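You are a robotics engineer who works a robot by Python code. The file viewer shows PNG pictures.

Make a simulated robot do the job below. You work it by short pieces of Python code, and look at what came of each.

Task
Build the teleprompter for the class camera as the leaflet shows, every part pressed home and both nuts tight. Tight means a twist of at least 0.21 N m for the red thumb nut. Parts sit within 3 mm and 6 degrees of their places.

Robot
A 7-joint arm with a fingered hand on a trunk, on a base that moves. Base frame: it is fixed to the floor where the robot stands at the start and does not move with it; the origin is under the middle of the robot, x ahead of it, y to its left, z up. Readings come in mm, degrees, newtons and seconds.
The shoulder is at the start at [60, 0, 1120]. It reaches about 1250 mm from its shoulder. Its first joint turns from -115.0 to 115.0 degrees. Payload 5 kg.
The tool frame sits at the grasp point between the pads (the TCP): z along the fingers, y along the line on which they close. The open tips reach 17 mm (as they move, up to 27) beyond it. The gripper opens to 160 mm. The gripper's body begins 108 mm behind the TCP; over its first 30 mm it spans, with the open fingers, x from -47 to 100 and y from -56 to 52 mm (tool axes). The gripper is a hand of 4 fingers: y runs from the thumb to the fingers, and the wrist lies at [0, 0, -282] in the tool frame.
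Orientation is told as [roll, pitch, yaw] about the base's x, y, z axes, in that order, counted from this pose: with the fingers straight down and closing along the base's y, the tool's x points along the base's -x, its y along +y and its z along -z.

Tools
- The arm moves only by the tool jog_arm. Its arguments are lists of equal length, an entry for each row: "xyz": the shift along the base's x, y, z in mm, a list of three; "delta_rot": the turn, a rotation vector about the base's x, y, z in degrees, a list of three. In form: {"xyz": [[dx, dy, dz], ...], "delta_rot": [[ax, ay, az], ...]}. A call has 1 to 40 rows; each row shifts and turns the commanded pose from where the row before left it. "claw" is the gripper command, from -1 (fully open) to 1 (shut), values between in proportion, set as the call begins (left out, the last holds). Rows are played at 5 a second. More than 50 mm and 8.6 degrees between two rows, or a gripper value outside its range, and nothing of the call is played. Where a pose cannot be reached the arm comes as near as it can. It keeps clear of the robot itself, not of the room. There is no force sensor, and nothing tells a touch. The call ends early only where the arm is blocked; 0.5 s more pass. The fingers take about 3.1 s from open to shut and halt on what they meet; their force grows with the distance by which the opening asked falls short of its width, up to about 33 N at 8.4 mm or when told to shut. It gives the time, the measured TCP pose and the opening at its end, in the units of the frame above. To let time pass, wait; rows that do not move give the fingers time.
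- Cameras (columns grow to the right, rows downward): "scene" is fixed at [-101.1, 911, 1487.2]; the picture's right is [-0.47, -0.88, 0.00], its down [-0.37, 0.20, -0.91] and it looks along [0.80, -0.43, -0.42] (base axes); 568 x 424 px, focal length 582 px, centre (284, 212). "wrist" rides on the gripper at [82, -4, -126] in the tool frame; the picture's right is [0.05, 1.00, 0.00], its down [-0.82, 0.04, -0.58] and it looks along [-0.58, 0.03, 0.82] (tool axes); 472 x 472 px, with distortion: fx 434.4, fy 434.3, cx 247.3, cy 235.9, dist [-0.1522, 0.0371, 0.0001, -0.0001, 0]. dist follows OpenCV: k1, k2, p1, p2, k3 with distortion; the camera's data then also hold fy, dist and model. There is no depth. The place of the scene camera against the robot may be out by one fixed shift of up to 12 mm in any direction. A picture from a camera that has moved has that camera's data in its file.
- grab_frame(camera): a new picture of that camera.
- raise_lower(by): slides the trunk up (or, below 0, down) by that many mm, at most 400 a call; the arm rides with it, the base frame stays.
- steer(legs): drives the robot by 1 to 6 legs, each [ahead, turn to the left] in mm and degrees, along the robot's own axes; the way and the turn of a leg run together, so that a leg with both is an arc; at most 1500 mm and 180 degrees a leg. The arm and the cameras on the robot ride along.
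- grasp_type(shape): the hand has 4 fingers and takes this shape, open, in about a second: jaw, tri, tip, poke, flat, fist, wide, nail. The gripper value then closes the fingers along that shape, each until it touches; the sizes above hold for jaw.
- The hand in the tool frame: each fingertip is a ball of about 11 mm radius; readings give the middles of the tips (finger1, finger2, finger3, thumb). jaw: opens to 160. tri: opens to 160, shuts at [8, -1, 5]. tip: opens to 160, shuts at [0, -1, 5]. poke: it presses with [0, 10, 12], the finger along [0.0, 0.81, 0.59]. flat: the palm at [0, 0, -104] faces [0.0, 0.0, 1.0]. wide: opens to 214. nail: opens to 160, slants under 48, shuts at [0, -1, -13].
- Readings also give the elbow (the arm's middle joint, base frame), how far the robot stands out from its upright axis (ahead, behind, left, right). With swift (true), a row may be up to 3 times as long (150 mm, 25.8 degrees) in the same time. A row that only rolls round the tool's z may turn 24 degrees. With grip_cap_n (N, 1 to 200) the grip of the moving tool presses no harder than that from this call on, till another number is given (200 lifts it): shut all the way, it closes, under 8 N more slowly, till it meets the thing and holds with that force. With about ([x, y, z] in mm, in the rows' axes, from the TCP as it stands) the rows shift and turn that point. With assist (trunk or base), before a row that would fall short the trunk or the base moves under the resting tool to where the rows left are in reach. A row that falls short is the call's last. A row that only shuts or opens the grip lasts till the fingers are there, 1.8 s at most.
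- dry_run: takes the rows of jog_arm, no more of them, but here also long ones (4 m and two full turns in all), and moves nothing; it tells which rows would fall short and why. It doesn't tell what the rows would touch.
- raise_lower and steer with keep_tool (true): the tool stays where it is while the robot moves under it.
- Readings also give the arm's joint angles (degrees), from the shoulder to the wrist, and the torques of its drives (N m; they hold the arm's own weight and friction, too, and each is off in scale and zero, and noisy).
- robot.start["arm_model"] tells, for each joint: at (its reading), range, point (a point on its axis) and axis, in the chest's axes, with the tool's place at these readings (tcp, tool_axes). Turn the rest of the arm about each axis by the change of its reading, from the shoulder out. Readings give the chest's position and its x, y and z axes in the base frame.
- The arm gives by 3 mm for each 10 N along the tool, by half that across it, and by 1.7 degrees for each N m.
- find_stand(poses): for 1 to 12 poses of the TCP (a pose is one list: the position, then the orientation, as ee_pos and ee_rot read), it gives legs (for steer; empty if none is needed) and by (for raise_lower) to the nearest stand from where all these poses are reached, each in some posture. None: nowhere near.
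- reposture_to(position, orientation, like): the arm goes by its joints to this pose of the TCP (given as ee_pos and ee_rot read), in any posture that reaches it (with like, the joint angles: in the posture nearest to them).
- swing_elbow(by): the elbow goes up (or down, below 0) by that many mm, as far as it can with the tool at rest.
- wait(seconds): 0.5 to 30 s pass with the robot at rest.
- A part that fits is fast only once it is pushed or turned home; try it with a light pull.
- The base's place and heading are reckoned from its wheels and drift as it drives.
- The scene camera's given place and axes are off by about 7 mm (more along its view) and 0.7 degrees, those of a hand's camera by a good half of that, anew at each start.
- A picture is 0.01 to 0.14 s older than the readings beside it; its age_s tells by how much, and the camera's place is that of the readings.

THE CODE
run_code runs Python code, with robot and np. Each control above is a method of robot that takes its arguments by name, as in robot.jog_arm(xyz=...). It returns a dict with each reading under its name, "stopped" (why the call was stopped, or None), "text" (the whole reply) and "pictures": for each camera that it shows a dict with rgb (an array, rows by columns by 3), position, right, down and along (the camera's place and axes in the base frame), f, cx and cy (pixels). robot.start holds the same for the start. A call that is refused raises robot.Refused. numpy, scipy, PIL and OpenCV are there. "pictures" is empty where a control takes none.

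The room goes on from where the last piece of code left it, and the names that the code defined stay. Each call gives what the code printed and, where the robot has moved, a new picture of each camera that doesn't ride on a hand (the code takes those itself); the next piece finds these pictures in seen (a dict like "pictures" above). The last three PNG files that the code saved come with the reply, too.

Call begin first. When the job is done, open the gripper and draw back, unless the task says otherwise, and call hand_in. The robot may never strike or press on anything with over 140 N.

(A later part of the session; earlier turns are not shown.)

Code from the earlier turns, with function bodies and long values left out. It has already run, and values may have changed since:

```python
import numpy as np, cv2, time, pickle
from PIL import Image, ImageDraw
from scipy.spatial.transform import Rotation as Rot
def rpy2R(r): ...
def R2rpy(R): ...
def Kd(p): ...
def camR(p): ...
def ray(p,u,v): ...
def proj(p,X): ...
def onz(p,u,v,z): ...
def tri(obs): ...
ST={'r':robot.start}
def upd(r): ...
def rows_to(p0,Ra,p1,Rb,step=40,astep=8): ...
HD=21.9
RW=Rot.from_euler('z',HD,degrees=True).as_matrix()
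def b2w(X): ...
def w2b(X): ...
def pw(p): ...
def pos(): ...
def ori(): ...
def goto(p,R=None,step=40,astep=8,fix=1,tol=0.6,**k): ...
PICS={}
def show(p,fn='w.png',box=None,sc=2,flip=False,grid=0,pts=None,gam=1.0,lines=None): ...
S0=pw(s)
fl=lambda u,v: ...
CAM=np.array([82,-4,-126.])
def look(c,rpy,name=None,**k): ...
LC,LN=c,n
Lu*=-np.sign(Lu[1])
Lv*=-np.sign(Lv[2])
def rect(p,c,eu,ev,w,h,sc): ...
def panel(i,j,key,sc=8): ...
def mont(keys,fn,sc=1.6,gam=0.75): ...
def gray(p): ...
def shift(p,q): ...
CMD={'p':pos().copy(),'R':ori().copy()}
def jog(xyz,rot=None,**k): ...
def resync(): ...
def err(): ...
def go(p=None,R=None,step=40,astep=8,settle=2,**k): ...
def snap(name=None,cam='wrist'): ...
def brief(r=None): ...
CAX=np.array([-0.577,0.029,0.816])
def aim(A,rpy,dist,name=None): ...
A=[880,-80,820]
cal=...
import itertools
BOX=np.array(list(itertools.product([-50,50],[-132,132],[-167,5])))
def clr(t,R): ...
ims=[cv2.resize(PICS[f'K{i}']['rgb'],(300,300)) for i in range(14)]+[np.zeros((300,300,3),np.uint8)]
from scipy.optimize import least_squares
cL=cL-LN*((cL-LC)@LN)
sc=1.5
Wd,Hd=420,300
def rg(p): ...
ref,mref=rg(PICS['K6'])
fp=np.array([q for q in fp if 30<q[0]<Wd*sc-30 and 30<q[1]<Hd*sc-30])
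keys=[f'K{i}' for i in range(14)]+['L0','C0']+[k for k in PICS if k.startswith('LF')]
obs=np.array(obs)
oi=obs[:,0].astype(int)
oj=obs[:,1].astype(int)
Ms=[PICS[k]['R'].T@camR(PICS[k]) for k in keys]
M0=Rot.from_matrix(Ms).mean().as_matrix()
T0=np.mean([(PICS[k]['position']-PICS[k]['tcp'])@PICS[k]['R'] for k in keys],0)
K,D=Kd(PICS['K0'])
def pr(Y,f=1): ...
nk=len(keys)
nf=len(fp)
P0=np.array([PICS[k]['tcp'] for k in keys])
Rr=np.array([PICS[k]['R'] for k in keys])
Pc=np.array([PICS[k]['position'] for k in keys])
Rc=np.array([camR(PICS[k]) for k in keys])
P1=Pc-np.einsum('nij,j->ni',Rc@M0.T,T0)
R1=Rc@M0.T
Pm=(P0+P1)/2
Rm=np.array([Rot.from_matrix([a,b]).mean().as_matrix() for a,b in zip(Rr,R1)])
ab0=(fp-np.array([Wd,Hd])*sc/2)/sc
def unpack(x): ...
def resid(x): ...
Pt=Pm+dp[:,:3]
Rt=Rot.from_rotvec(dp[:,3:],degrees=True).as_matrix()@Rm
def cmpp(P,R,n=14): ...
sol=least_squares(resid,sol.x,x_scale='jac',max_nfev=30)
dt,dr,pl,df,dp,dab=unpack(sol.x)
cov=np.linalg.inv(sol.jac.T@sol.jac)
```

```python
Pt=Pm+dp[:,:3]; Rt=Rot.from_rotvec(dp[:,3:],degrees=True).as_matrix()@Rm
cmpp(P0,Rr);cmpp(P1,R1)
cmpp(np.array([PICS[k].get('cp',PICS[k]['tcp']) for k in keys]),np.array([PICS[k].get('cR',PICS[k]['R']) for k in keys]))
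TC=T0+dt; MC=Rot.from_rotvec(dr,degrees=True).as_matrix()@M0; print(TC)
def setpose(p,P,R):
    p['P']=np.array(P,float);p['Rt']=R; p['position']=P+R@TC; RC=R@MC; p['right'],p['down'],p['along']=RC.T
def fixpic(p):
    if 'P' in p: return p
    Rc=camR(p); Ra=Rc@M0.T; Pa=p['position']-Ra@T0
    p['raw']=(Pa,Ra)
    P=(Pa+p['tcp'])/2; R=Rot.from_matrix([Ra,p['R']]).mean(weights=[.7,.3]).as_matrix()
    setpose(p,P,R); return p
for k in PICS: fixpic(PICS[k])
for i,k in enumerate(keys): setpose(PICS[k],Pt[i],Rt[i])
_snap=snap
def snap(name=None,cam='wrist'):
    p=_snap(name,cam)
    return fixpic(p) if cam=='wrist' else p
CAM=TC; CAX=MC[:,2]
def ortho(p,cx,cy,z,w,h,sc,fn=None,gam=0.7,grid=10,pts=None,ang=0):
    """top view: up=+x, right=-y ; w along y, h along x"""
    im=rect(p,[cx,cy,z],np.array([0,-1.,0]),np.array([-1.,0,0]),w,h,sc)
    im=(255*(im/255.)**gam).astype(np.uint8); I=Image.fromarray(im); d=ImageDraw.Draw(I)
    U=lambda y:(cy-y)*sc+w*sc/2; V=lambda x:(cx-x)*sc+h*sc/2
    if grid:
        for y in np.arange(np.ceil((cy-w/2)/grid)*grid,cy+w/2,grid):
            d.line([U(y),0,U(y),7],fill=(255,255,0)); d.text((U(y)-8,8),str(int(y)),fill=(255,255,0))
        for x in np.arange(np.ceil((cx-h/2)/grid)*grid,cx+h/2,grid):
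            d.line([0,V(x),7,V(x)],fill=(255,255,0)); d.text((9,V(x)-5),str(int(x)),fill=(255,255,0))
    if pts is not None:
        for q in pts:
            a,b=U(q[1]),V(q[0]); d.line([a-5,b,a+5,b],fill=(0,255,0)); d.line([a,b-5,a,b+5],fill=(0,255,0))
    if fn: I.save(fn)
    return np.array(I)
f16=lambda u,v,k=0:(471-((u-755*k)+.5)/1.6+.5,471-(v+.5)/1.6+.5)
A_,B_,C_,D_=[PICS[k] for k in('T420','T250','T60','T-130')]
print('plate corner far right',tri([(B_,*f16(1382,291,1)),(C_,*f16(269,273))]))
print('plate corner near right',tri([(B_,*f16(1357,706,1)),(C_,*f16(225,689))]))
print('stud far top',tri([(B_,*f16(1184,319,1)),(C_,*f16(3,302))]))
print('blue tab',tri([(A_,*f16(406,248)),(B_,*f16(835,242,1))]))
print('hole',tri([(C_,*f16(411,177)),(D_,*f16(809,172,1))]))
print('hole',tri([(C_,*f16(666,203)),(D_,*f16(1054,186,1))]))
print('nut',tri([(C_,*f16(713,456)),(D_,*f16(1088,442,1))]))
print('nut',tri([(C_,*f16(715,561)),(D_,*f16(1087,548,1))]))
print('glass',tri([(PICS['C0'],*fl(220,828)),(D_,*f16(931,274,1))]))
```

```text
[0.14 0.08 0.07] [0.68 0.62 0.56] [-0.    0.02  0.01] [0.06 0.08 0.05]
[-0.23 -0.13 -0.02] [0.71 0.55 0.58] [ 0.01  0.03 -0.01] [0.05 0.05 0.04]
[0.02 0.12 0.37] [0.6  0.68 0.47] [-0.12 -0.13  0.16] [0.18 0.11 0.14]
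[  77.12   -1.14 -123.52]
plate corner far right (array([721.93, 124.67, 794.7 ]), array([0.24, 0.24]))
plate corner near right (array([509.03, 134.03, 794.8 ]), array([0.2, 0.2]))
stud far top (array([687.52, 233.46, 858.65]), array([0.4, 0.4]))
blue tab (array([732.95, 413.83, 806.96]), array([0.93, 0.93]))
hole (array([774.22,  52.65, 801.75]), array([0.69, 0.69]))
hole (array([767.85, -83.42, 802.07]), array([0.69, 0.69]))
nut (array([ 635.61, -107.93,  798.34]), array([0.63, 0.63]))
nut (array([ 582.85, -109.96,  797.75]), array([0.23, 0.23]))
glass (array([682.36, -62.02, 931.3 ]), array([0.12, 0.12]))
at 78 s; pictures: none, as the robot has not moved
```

```python
def reframe(dang):
    global HD,RW,LC,LN,Lu,Lv
    Q=Rot.from_euler('z',dang,degrees=True).as_matrix()
    HD+=dang; RW=Rot.from_euler('z',HD,degrees=True).as_matrix()
    for p in list(PICS.values())+[S0]:
        for k in('position','right','down','along','tcp','cp','P'):
            if k in p: p[k]=p[k]@Q
        for k in('R','cR','Rt'):
            if k in p: p[k]=Q.T@p[k]
    CMD['p']=CMD['p']@Q; CMD['R']=Q.T@CMD['R']
    LC=LC@Q;LN=LN@Q;Lu=Lu@Q;Lv=Lv@Q
reframe(-2.5)
def camat(c,rpy,name=None,settle=3):
    R=rpy2R(rpy); r=go(np.array(c,float)-R@CAM,R,settle=settle)
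    if r['stopped']: raise Exception('stopped')
    return snap(name)
go([650,100,1050],[0,25,0])
for i,(c,rpy) in enumerate([([600,260,1090],[0,33,0]),([600,370,1060],[0,33,0]),([690,440,1040],[0,35,0]),([600,440,1050],[0,35,0]),([510,440,1040],[0,30,0]),([600,520,1050],[-12,35,0]),([440,400,1010],[0,0,0])]):
    camat(c,rpy,f'B{i}'); brief()
ortho(PICS['B3'],605,445,795,220,260,5,'a.png')
ortho(PICS['B0'],605,270,795,260,260,4.5,'b.png')
show(PICS['B6'],'c.png',flip=True,sc=2.5,gam=.6)
```

```text
t 81.5 pos [598.01 261.19 945.  ] rpy [-0.1 33.  -0.1] gap 213.4 err [0.61 0.05 0.59] [-0.08  0.   -0.05] 
t 82.8 pos [597.76 372.18 914.2 ] rpy [-0.1 33.  -0.1] gap 213.4 err [ 0.36  1.04 -0.21] [-0.08  0.   -0.05] 
t 84.2 pos [681.82 441.39 894.1 ] rpy [ 0.  35.2 -0.2] gap 213.4 err [-0.5   0.24 -0.49] [ 0.   0.2 -0.2] 
t 85.7 pos [593.63 440.53 905.5 ] rpy [ 0.  35.2 -0.2] gap 213.4 err [ 1.31 -0.61  0.91] [ 0.   0.2 -0.2] 
t 86.7 pos [514.2  441.68 894.7 ] rpy [ 0.  30.4 -0.1] gap 213.4 err [-0.82  0.54  0.23] [ 0.   0.4 -0.1] 
t 88.2 pos [593.37 494.59 905.5 ] rpy [-11.6  35.1  -0.4] gap 213.4 err [-0.36 -0.85 -1.1 ] [ 0.33  0.1  -0.63] 
t 90.0 pos [517.76 399.4  886.3 ] rpy [ 0.3  0.2 -0.3] gap 213.4 err [ 0.65 -1.75 -0.18] [ 0.3  0.2 -0.3]
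at 90 s; pictures: scene, a.png, b.png, c.png
```

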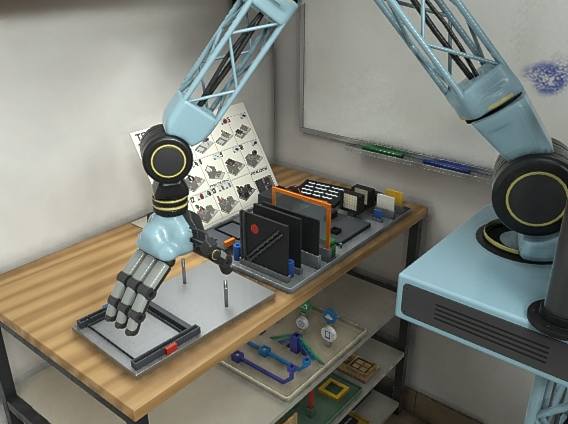

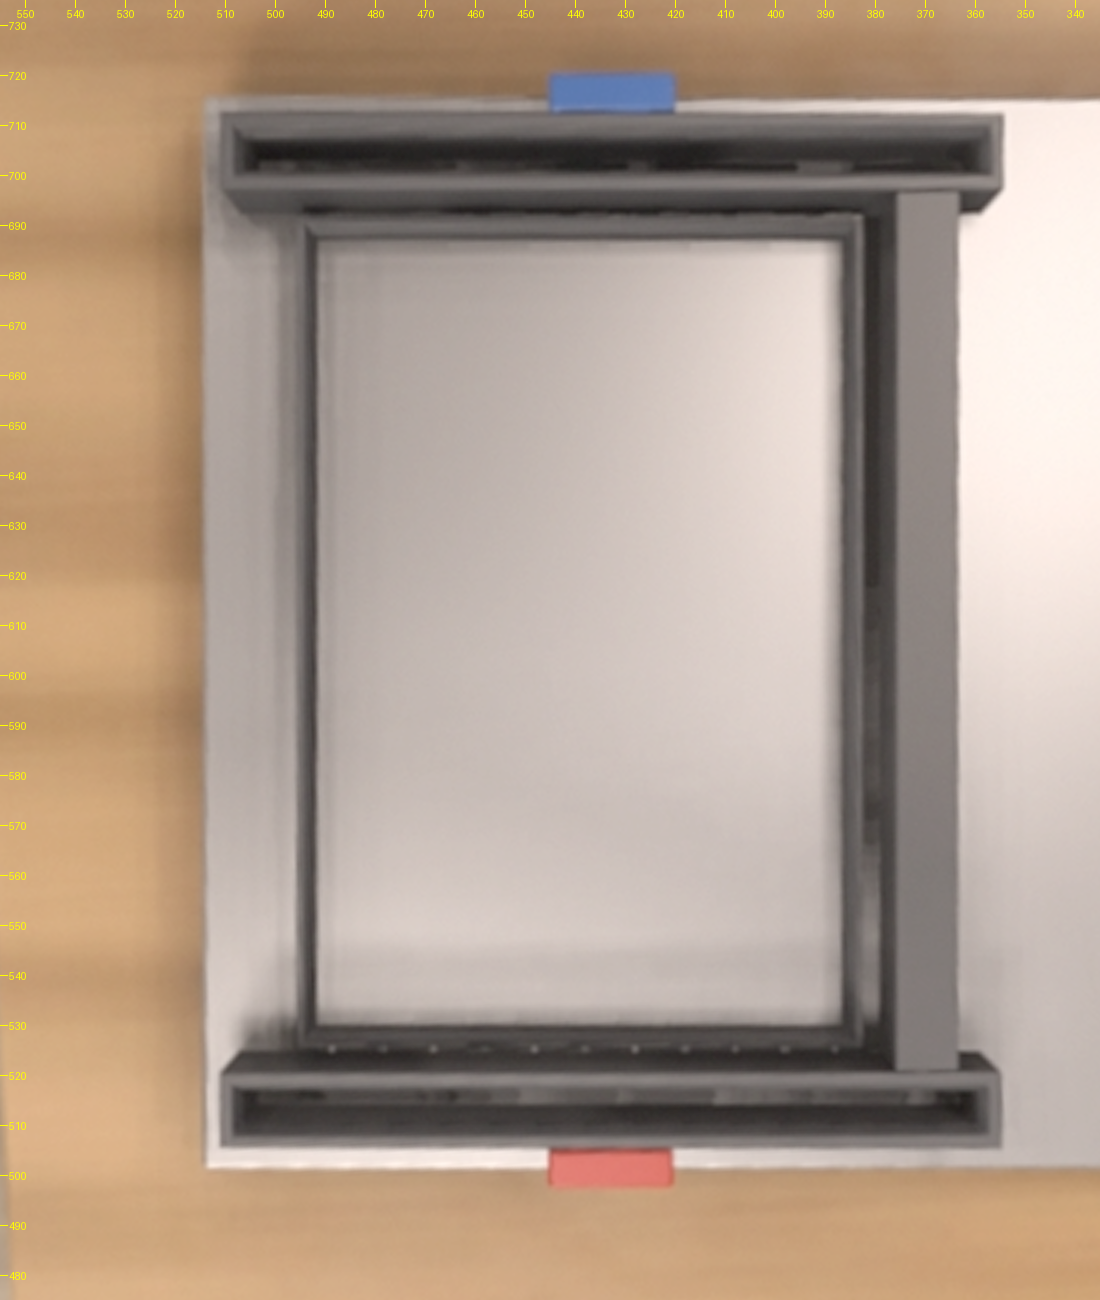

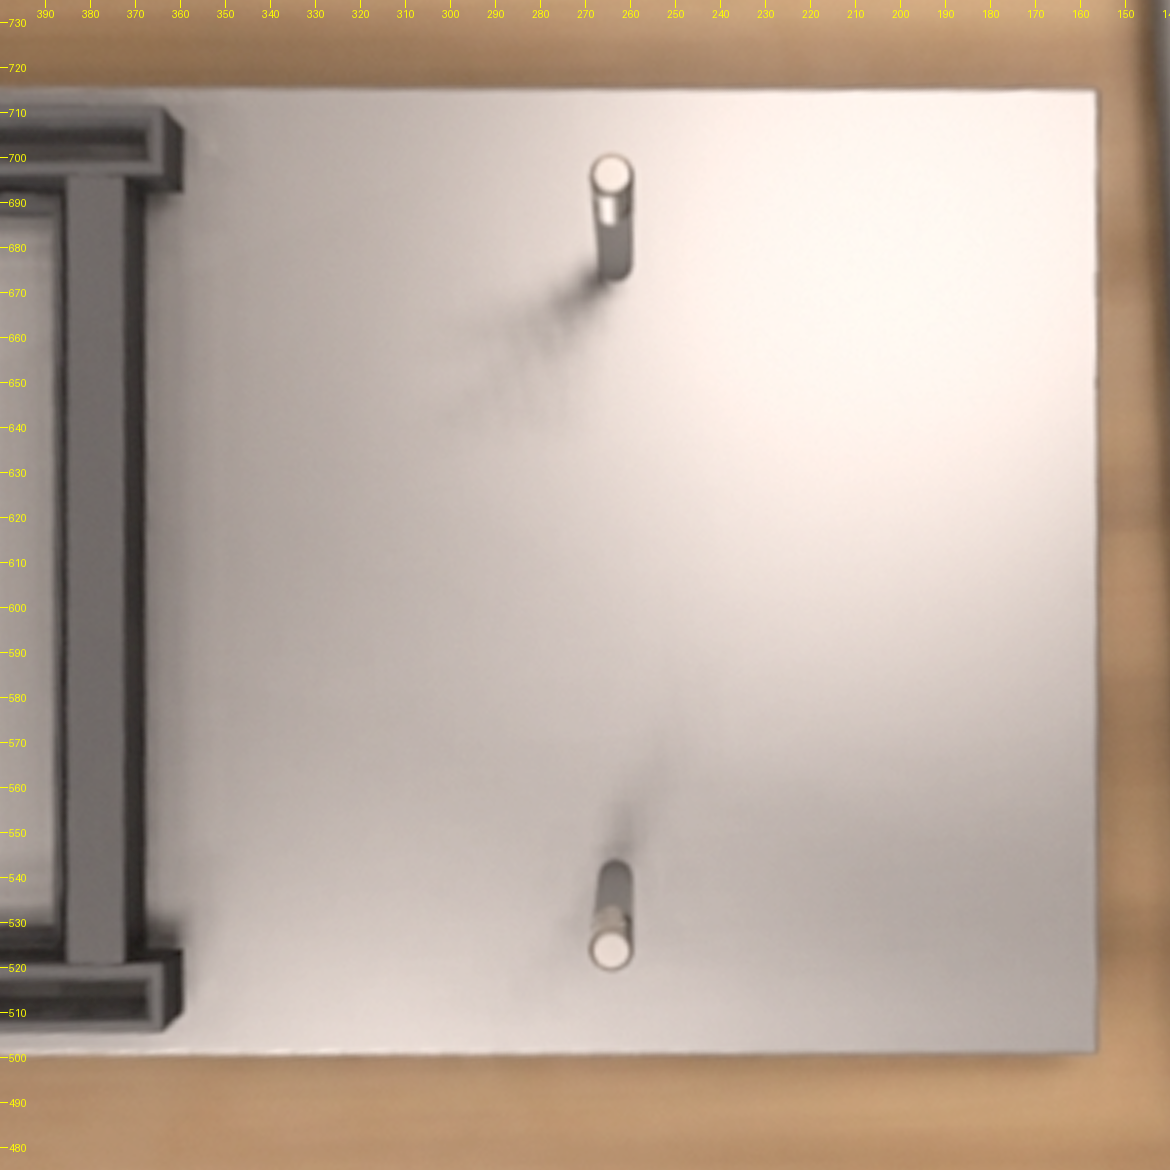

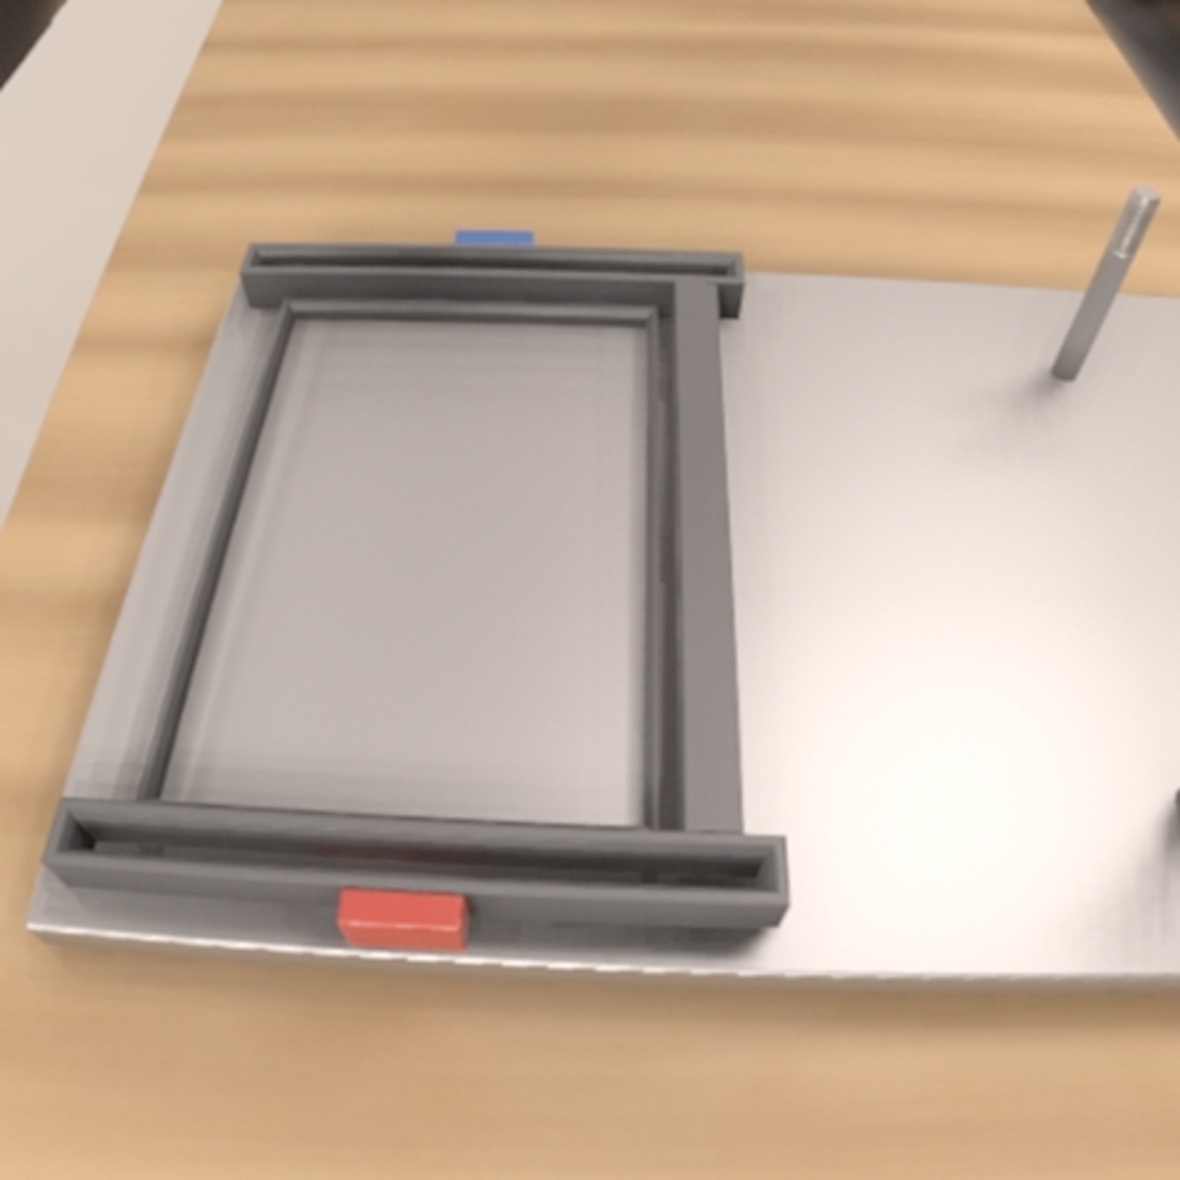

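```python
go([520,400,1010],[0,0,0])
V=[([600,150,1170],[-10,33,0]),([590,80,1160],[0,33,0]),([520,40,1160],[0,30,0]),([680,40,1160],[0,33,0]),([600,-30,1160],[0,33,0]),([760,10,1150],[0,30,0]),([750,-190,1110],[0,30,0]),([600,-190,1110],[0,33,0]),([560,-350,1080],[0,33,0]),([740,-340,1080],[0,30,0]),([400,-330,1050],[0,-5,0]),([380,-150,1060],[0,-8,0]),([330,60,1040],[0,-15,0])]
for i,(c,rpy) in enumerate(V):
    R=rpy2R(rpy); t=np.array(c)-R@CAM
    if i==11: pass
    camat(c,rpy,f'Y{i}'); print(i,end=' '); brief()
show(PICS['Y12'],'a.png',flip=True,sc=2.5,gam=.6)
show(PICS['Y11'],'b.png',flip=True,sc=2.5,gam=.6)
show(PICS['Y10'],'c.png',flip=True,sc=2.5,gam=.6)
```

```text
0 t 93.5 pos [ 599.87  129.18 1026.1 ] rpy [-9.8 33.1 -0.2] gap 213.4 err [ 1.55 -0.49  0.29] [ 0.17  0.1  -0.31] 
1 t 94.6 pos [ 587.97   81.85 1015.  ] rpy [ 0.2 33.  -0.4] gap 213.4 err [0.57 0.7  0.59] [ 0.17 -0.   -0.51] 
2 t 95.7 pos [ 523.68   40.77 1014.9 ] rpy [ 0.3 30.2 -0.4] gap 213.4 err [-1.35 -0.37  0.43] [ 0.26  0.2  -0.55] 
3 t 97.3 pos [ 677.63   42.32 1015.3 ] rpy [ 0.1 33.2 -0.4] gap 213.4 err [0.23 1.18 0.89] [ 0.08  0.2  -0.45] 
4 t 98.6 pos [ 597.5   -28.38 1015.7 ] rpy [ 0.1 33.2 -0.4] gap 213.4 err [0.1  0.48 1.29] [ 0.08  0.2  -0.45] 
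5 t 100.3 pos [ 764.34    9.77 1004.7 ] rpy [ 0.2 30.3 -0.3] gap 213.4 err [-0.68 -1.37  0.23] [ 0.17  0.3  -0.4 ] 
6 t 102.2 pos [ 754.87 -189.92  964.1 ] rpy [ 0.3 30.2 -0.3] gap 213.4 err [-0.15 -1.07 -0.37] [ 0.26  0.2  -0.45] 
7 t 103.7 pos [ 597.37 -188.    965.3 ] rpy [-0. 33. -0.] gap 213.4 err [-0.03  0.86  0.89] [-0.  0.  0.] 
8 t 105.4 pos [ 556.99 -349.34  936.2 ] rpy [ 0.5 33.3 -0.2] gap 213.4 err [-0.41 -0.49  1.79] [ 0.42  0.3  -0.47] 
9 t 107.1 pos [ 745.98 -336.81  935.1 ] rpy [ 0.3 30.4 -0.2] gap 213.4 err [0.96 2.05 0.63] [ 0.26  0.4  -0.35] 
10 t 109.4 pos [ 487.37 -328.75  933.  ] rpy [ 0.1 -4.9 -0.2] gap 213.4 err [-0.21  0.11 -0.67] [ 0.1   0.1  -0.19] 
11 t 111.1 pos [ 471.76 -147.9   947.7 ] rpy [ 0.2 -7.9 -0.2] gap 213.4 err [-1.8   0.96 -0.71] [ 0.2   0.1  -0.17] 
12 t 112.3 pos [455.   -37.14 943.6 ] rpy [  0.3 -11.3  -0.3] gap 213.4 err [ 18.54 -98.28   2.95] [ 0.3   3.7  -0.23]
at 112 s; pictures: scene, a.png, b.png, c.png
```

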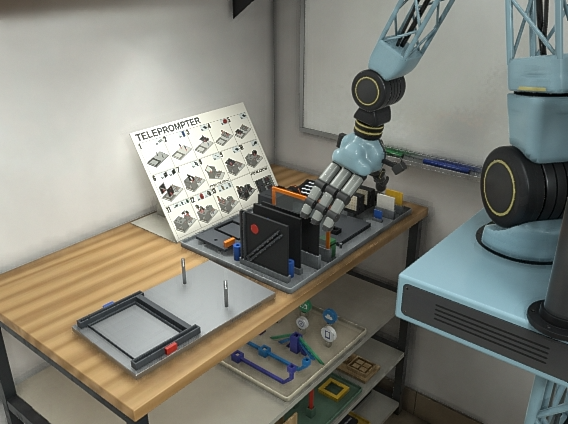

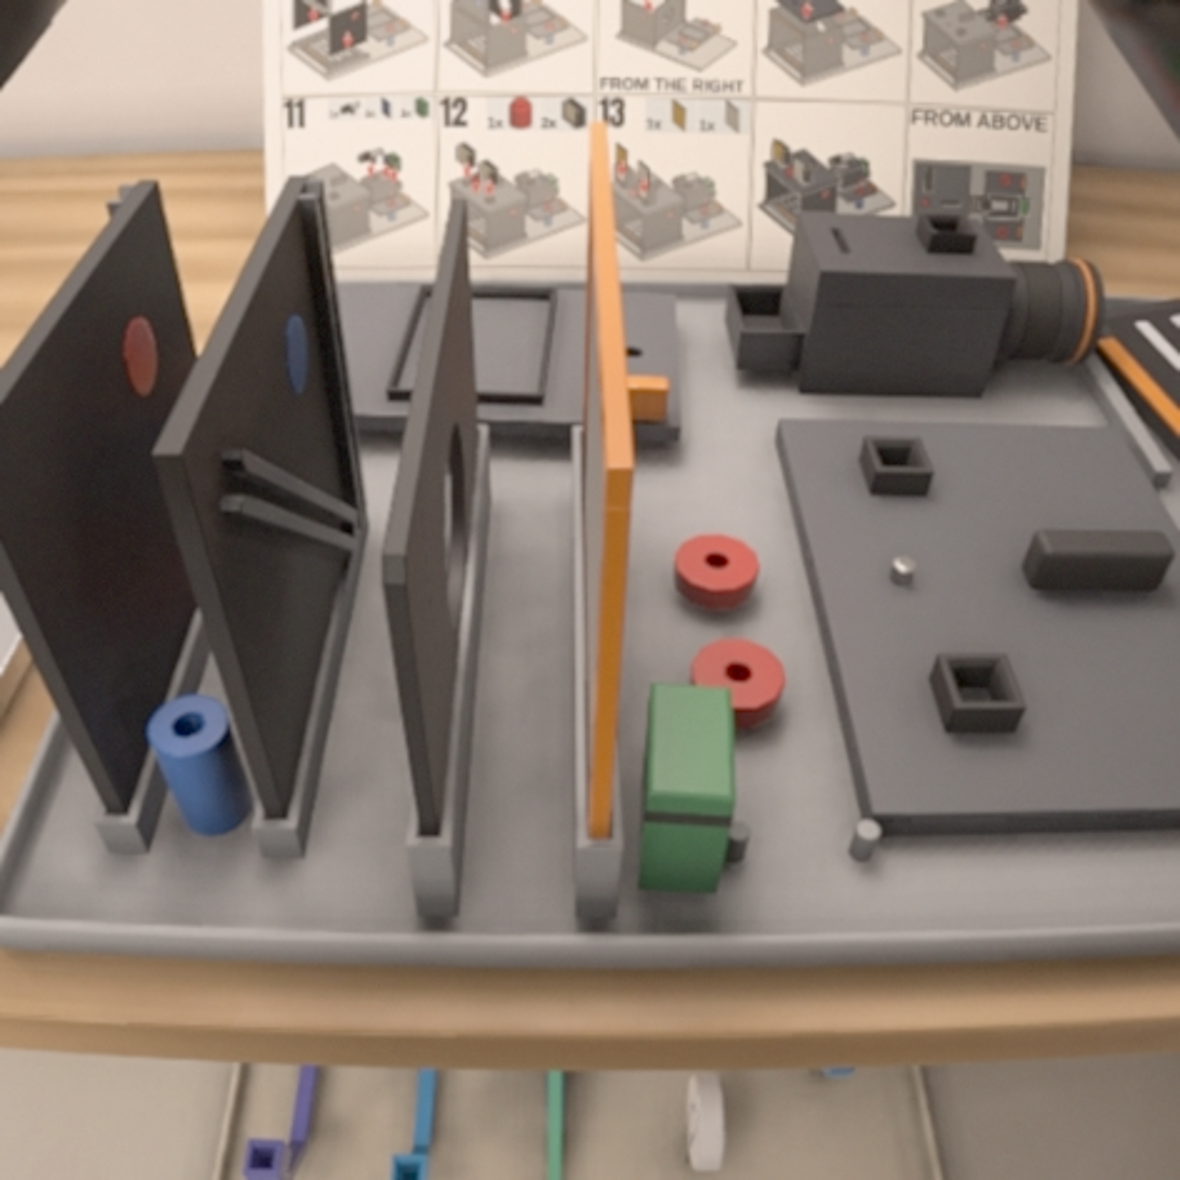

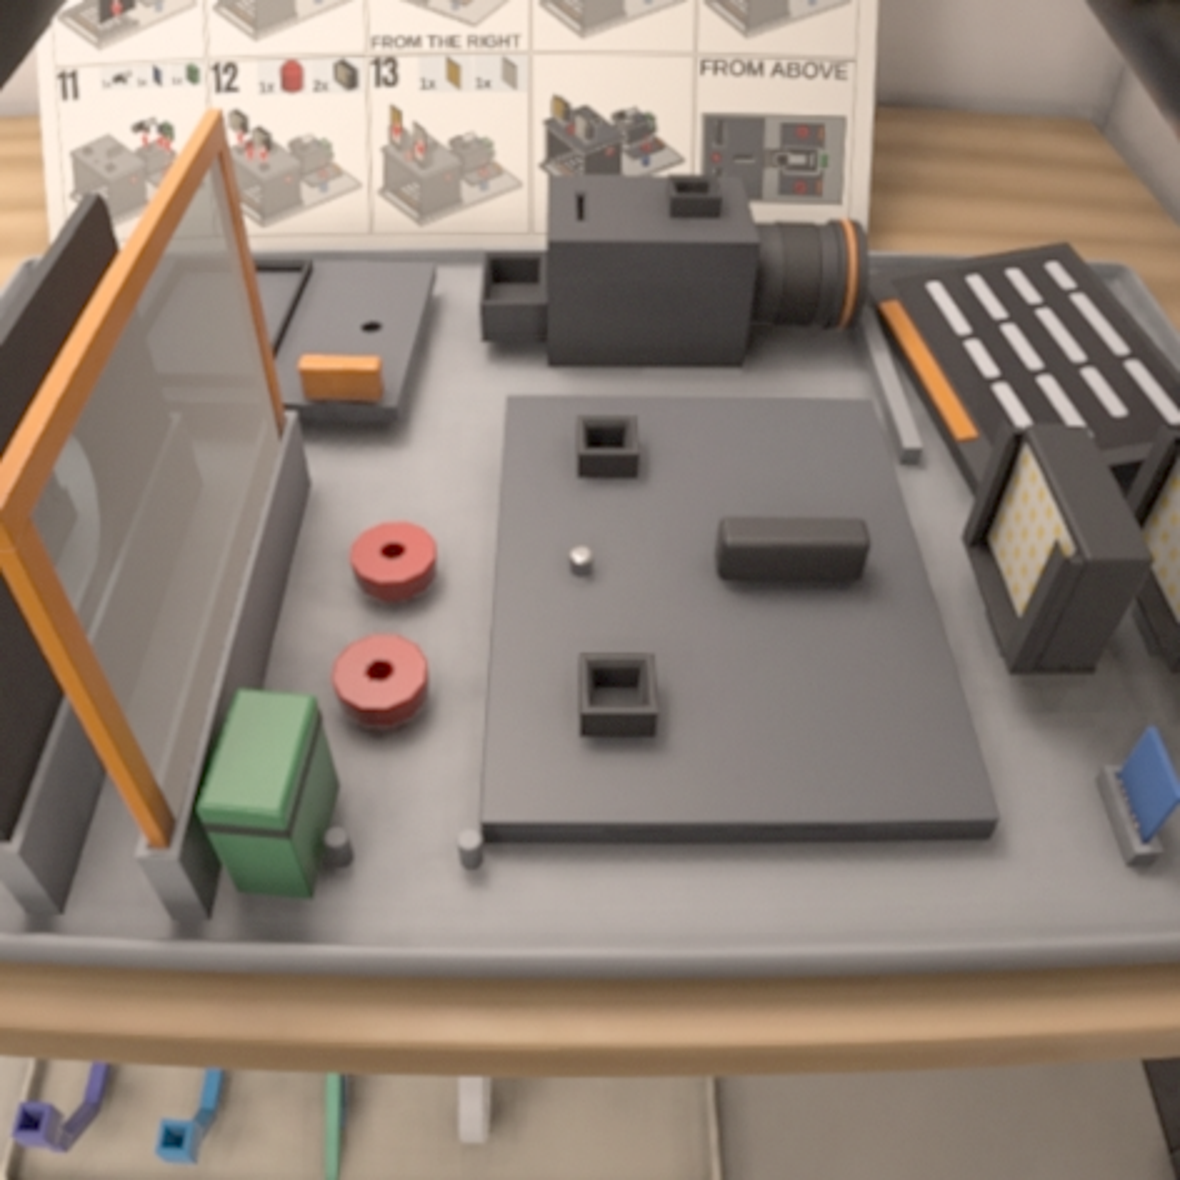

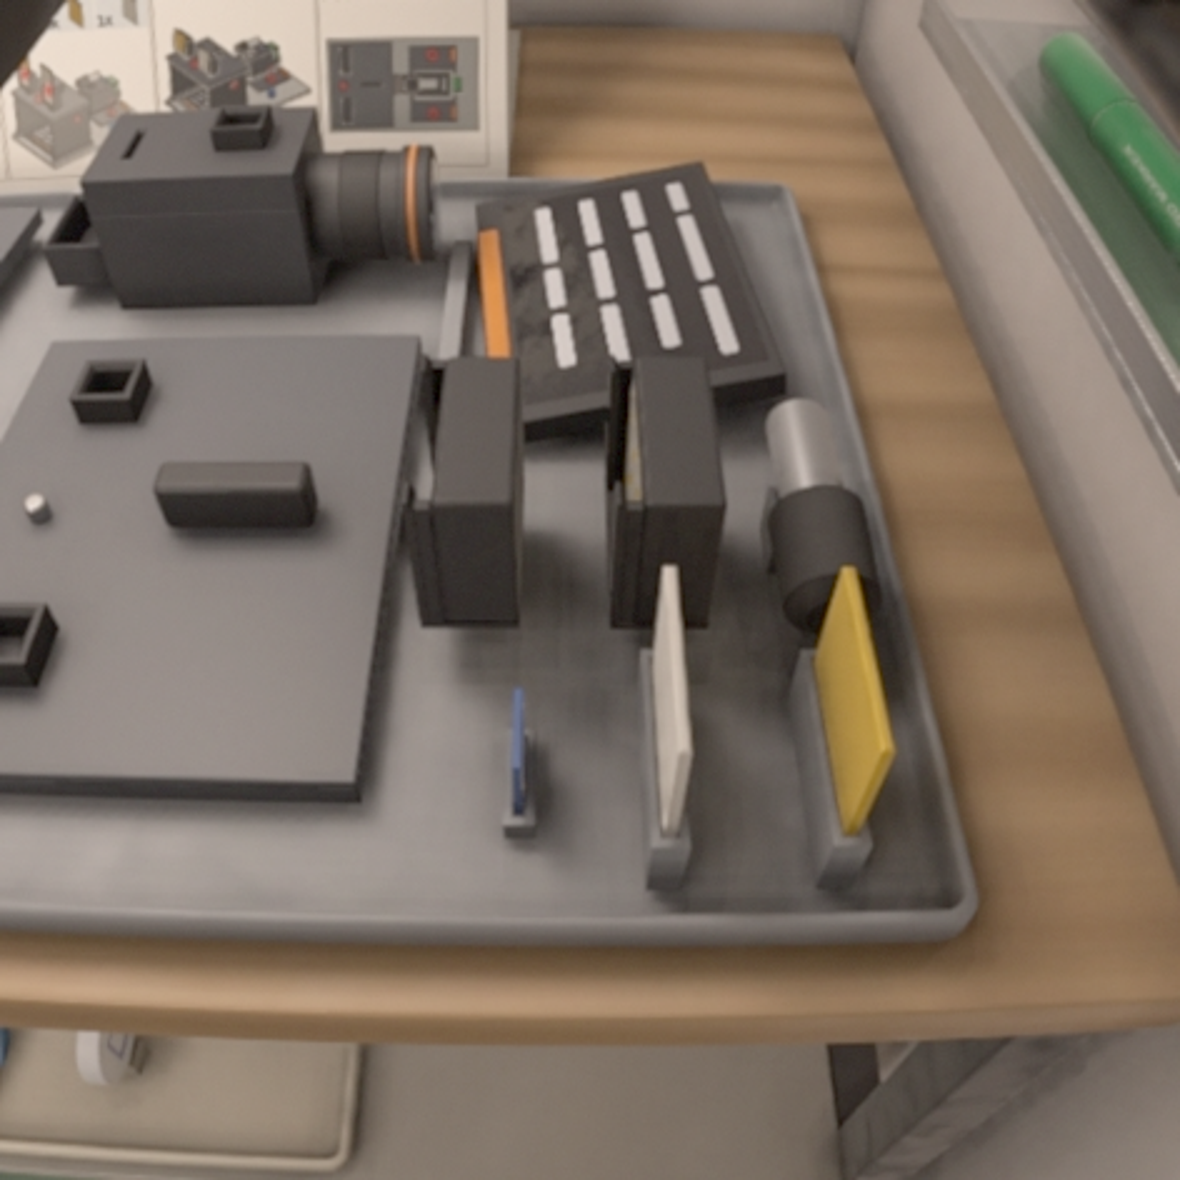

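```python
print(ST['r']['text'])
ortho(PICS['Y1'],600,60,822,200,260,4.5,'a.png',gam=.6)
ortho(PICS['Y7'],600,-190,800,260,260,4.5,'b.png',gam=.6)
ortho(PICS['Y8'],570,-350,830,220,220,5,'c.png',gam=.6)
```

```text
time: 112.3
ee_pos: [872.2, 202.2, 943.6]
ee_rot: [0.3, -11.3, 19.1]
finger_gap: 213.4
shape: wide
fingertips: [[30.6, 117.6, -11.7], [0.3, 117.9, -11.9], [-30.1, 117.0, -12.4], [0.2, -119.5, -16.0]]
joint angles: [38.9, 7.1, 30.6, 146.6, -7.7, 16.2, -89.2]
joint torques: [-2.01, -15.6, -0.98, -14.22, -0.23, -0.56, -0.03]
elbow: [581.8, 101.5, 1612.5]
out of reach, approached as far as the arm can: row 4 (row 4: joint 4 at its end (1 is at the shoulder); short by 30.0 mm and 1.0 degrees)
joints allow a turn about the tool's z of: [340.0, -140.0]
trunk travel left (down, up): [-475.0, 515.0]
robot x, y, heading: [430.7, 86.1, 21.9]
stands out: [502.0, 310.0, 350.0, 350.0]
chest position: [426.5, 88.2, 1119.5]
chest axes: [[0.9286, 0.371, -0.0002], [-0.371, 0.9286, 0.0], [0.0002, 0.0001, 1.0]]
at 112 s; pictures: a.png, b.png, c.png
```

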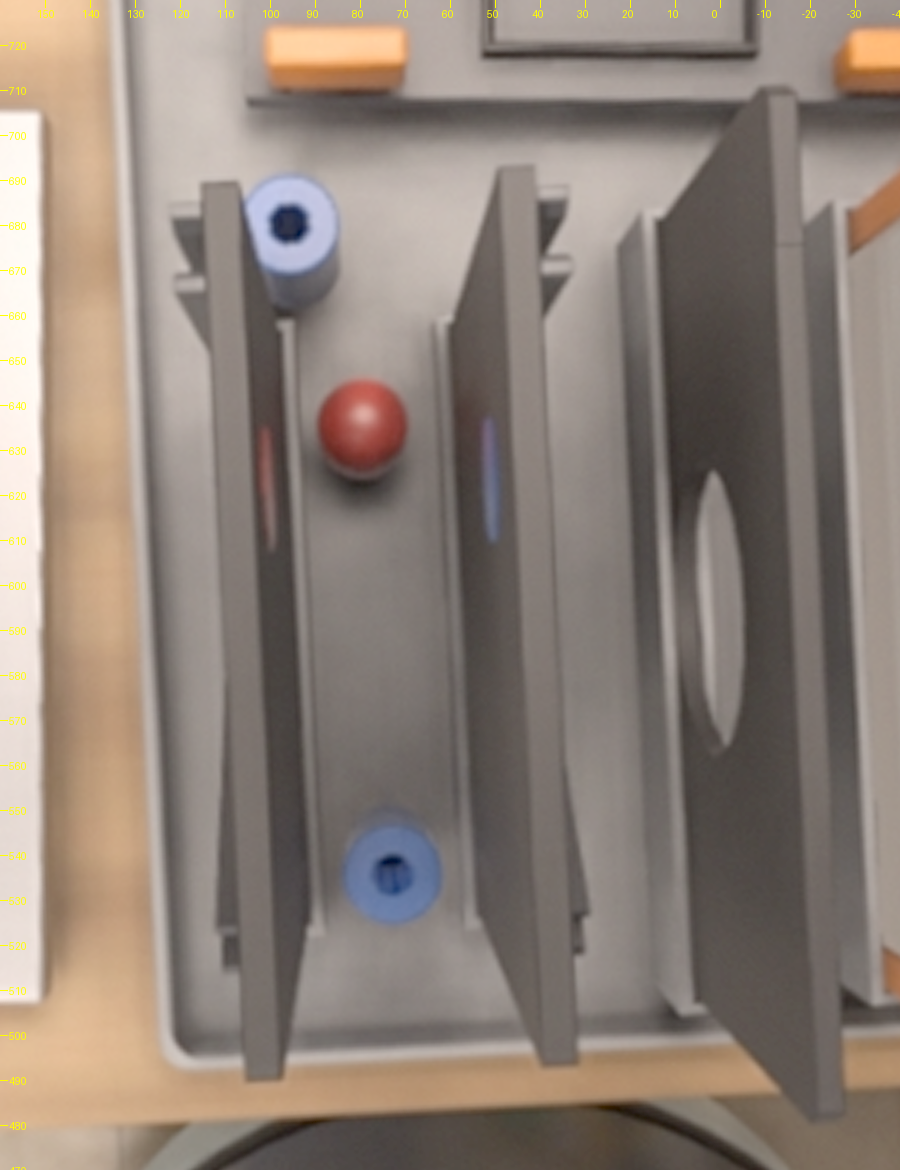

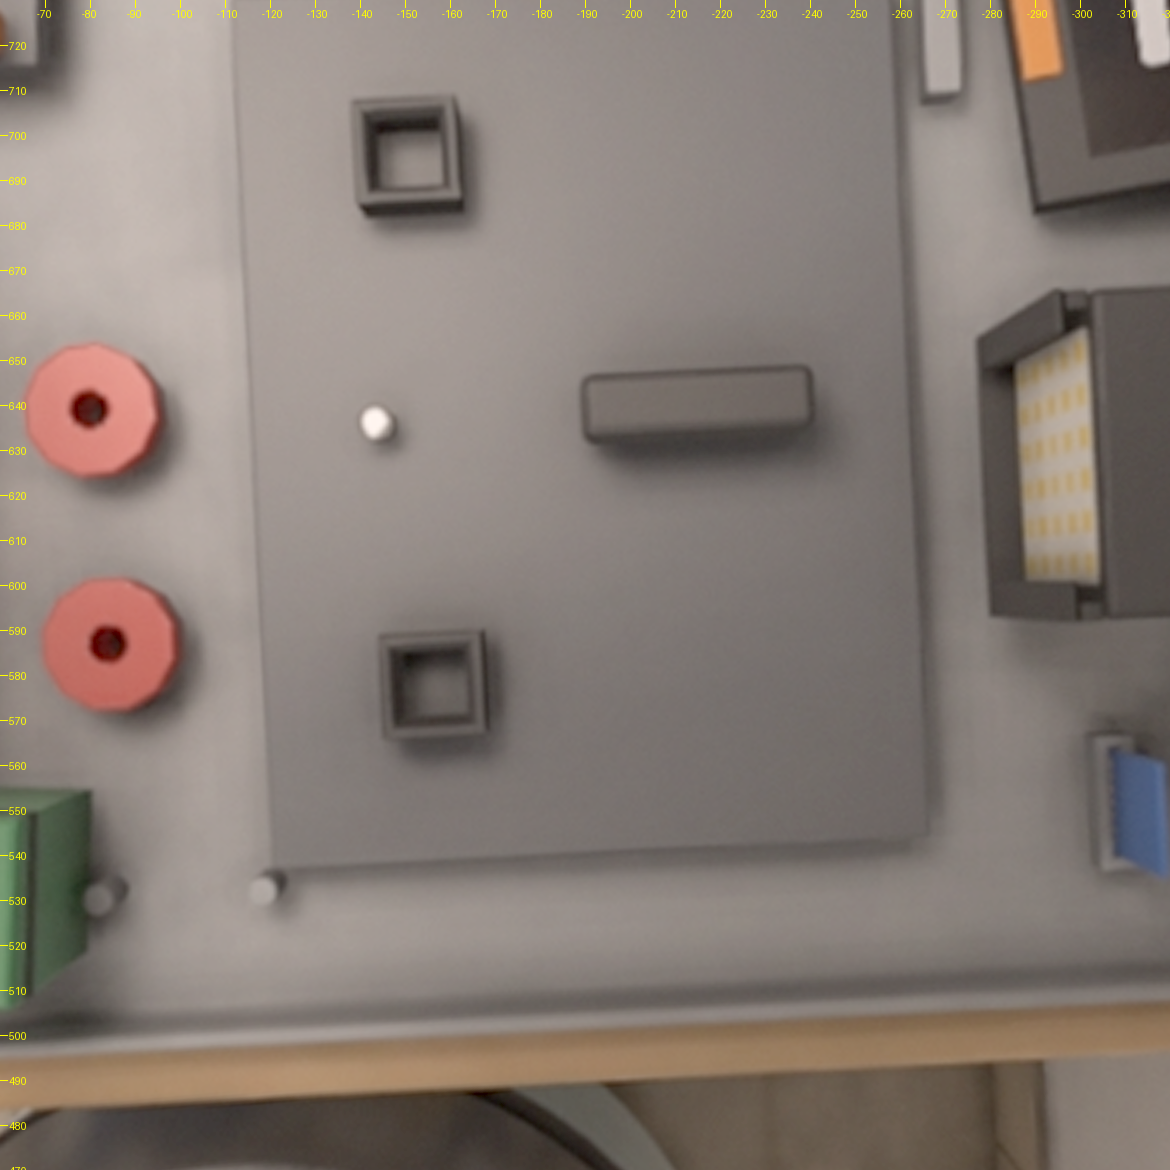

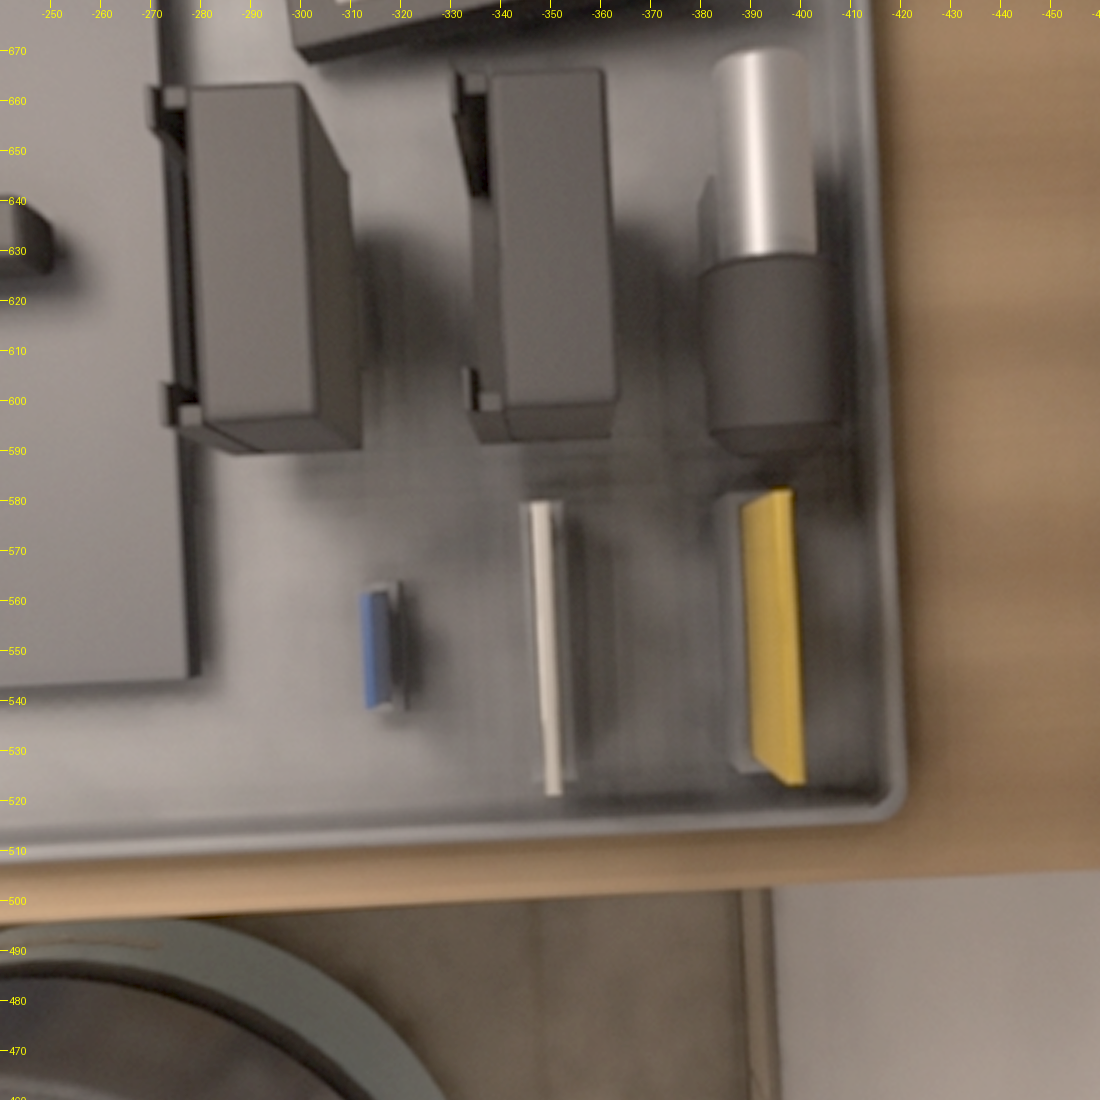

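```python
class Halt(Exception): pass
def jog(xyz,rot=None,ok=False,**k):
    xyz=np.atleast_2d(np.array(xyz,float))
    rot=np.zeros_like(xyz) if rot is None else np.atleast_2d(np.array(rot,float))
    r=upd(robot.jog_arm(xyz=(xyz@RW.T).tolist(),delta_rot=(rot@RW.T).tolist(),**k))
    for d,a in zip(xyz,rot):
        CMD['p']=CMD['p']+d; CMD['R']=Rot.from_rotvec(a,degrees=True).as_matrix()@CMD['R']
    if r['stopped'] or 'out of reach' in r['text'] or 'short by' in r['text']:
        print('STOPPED',r['stopped']); print(r['text']); resync()
        if not ok: raise Halt('move ended short')
    return r
def dry(way):
    p,R=CMD['p'],CMD['R'];X=[];A=[]
    for q,Q in way:
        Q=np.array(Q,float); Q=rpy2R(Q) if Q.shape==(3,) else Q
        x,a=rows_to(p,R,q,Q,400,45); X+=x;A+=a; p,R=np.array(q,float),Q
    r=robot.dry_run(xyz=(np.array(X)@RW.T).tolist(),delta_rot=(np.array(A)@RW.T).tolist())
    print(r['text']); return r
resync()
go([480,-37,1060],[0,0,0]); brief()
print(S0['position'],S0['along'])
Rs=camR(S0); Rv=np.c_[-Rs[:,2],Rs[:,0],Rs[:,1]]
if np.linalg.det(Rv)<0: Rv[:,1]*=-1
tv=S0['position']+720*Rs[:,2]+Rs[:,1]*80; print(tv,R2rpy(Rv))
dry([([480,400,1120],[0,0,0]),(tv,Rv)])
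```

```text
t 113.4 pos [ 478.08  -37.21 1059.8 ] rpy [ 0.1 -0.3  0.1] gap 213.4 err [-1.92 -0.21 -0.2 ] [ 0.1 -0.3  0.1] 
[-227.61  954.71 1487.2 ] [ 0.61 -0.67 -0.42]
[ 190.42  498.66 1110.28] [  0.    25.01 -47.49]
every row is in reach
fingertips at the last pose, as now bent (base frame): [[480.0, 734.0, 1134.0], [504.0, 721.0, 1122.0], [528.0, 709.0, 1109.0], [394.0, 510.0, 1125.0]]
at 113 s; pictures: scene
```

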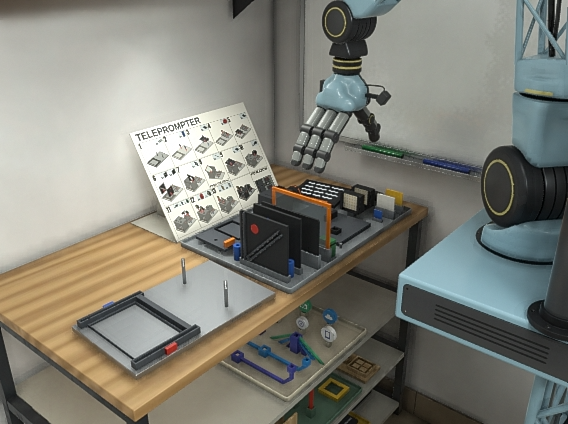

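```python
upd(robot.grasp_type(shape='jaw'))
go([480,400,1120],[0,0,0]); go(tv,Rv); brief()
def claw(gap,n=1,**k):
    c=float(np.clip(1-2*gap/160,-1,1)); return jog([[0,0,0]]*n,claw=c,**k)
HP={}
for sh in ['jaw','tri','tip','nail']:
    upd(robot.grasp_type(shape=sh))
    for g in [60,25,6]:
        claw(g); r=claw(g); r=upd(robot.wait(seconds=0.5))
        HP[sh,g]=(snap(cam='scene'),snap(),r['fingertips']); print(sh,g,r['finger_gap'],r['fingertips'])
def handimg(p,ax=(1,2),sc=1.6):
    return rect(p,p['tcp']+p['R']@np.array([0,0,-70.]),p['R'][:,ax[0]],p['R'][:,ax[1]],300,220,sc)
Image.fromarray(np.vstack([np.hstack([handimg(HP[sh,g][0]) for g in [60,25,6]]) for sh in ['jaw','tri','tip','nail']])).save('a.png')
Image.fromarray(np.vstack([np.hstack([cv2.resize((255*(HP[sh,g][1]['rgb']/255)**.6).astype(np.uint8),(360,360)) for g in [60,25,6]]) for sh in ['jaw','tri','tip','nail']])).save('b.png')
```

```text
t 119.8 pos [ 191.01  498.45 1112.  ] rpy [  0.   24.9 -47.5] gap 159.1 err [ 0.59 -0.2   1.72] [-0.08 -0.08 -0.01] 
jaw 60 60.2 [[30.3, 39.9, 6.0], [0.4, 39.5, 6.3], [-30.9, 39.9, 5.4], [-0.5, -42.2, 4.0]]
jaw 25 24.1 [[29.4, 23.1, 6.1], [-0.4, 23.1, 7.3], [-30.0, 23.0, 6.8], [0.2, -25.1, 4.6]]
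jaw 6 5.4 [[29.8, 12.6, 5.8], [0.3, 13.5, 5.9], [-30.4, 12.7, 5.6], [-0.7, -15.9, 4.2]]
tri 60 59.1 [[29.9, 39.7, 6.0], [0.8, 39.4, 6.9], [-29.9, 123.8, -15.5], [0.5, -41.7, 4.4]]
tri 25 25.3 [[29.4, 23.0, 5.1], [-0.1, 22.4, 6.3], [-30.0, 125.1, -14.8], [0.3, -25.0, 3.8]]
tri 6 5.0 [[30.1, 13.2, 5.4], [-0.6, 13.2, 5.4], [-30.1, 125.6, -15.1], [0.0, -15.5, 4.2]]
tip 60 59.9 [[29.6, 124.1, -14.2], [0.2, 39.6, 5.6], [-30.1, 125.6, -15.1], [0.0, -43.1, 3.8]]
tip 25 24.9 [[30.3, 125.2, -15.5], [-0.5, 23.3, 6.4], [-30.2, 125.0, -14.8], [-0.8, -24.2, 4.0]]
tip 6 6.2 [[29.9, 124.0, -15.1], [0.4, 12.8, 6.0], [-30.1, 124.0, -15.1], [-0.1, -15.3, 4.0]]
nail 60 60.3 [[29.7, 125.3, -14.9], [0.0, 40.8, -2.5], [-30.5, 122.7, -13.1], [-0.5, -43.3, -5.0]]
nail 25 25.0 [[30.3, 125.0, -15.1], [0.8, 23.1, -12.8], [-30.4, 124.1, -13.8], [-0.6, -25.8, -14.5]]
nail 6 5.7 [[30.2, 122.5, -12.1], [0.6, 13.0, -12.7], [-29.6, 119.2, -9.2], [0.2, -16.0, -13.6]]
at 157 s; pictures: scene, a.png, b.png
```

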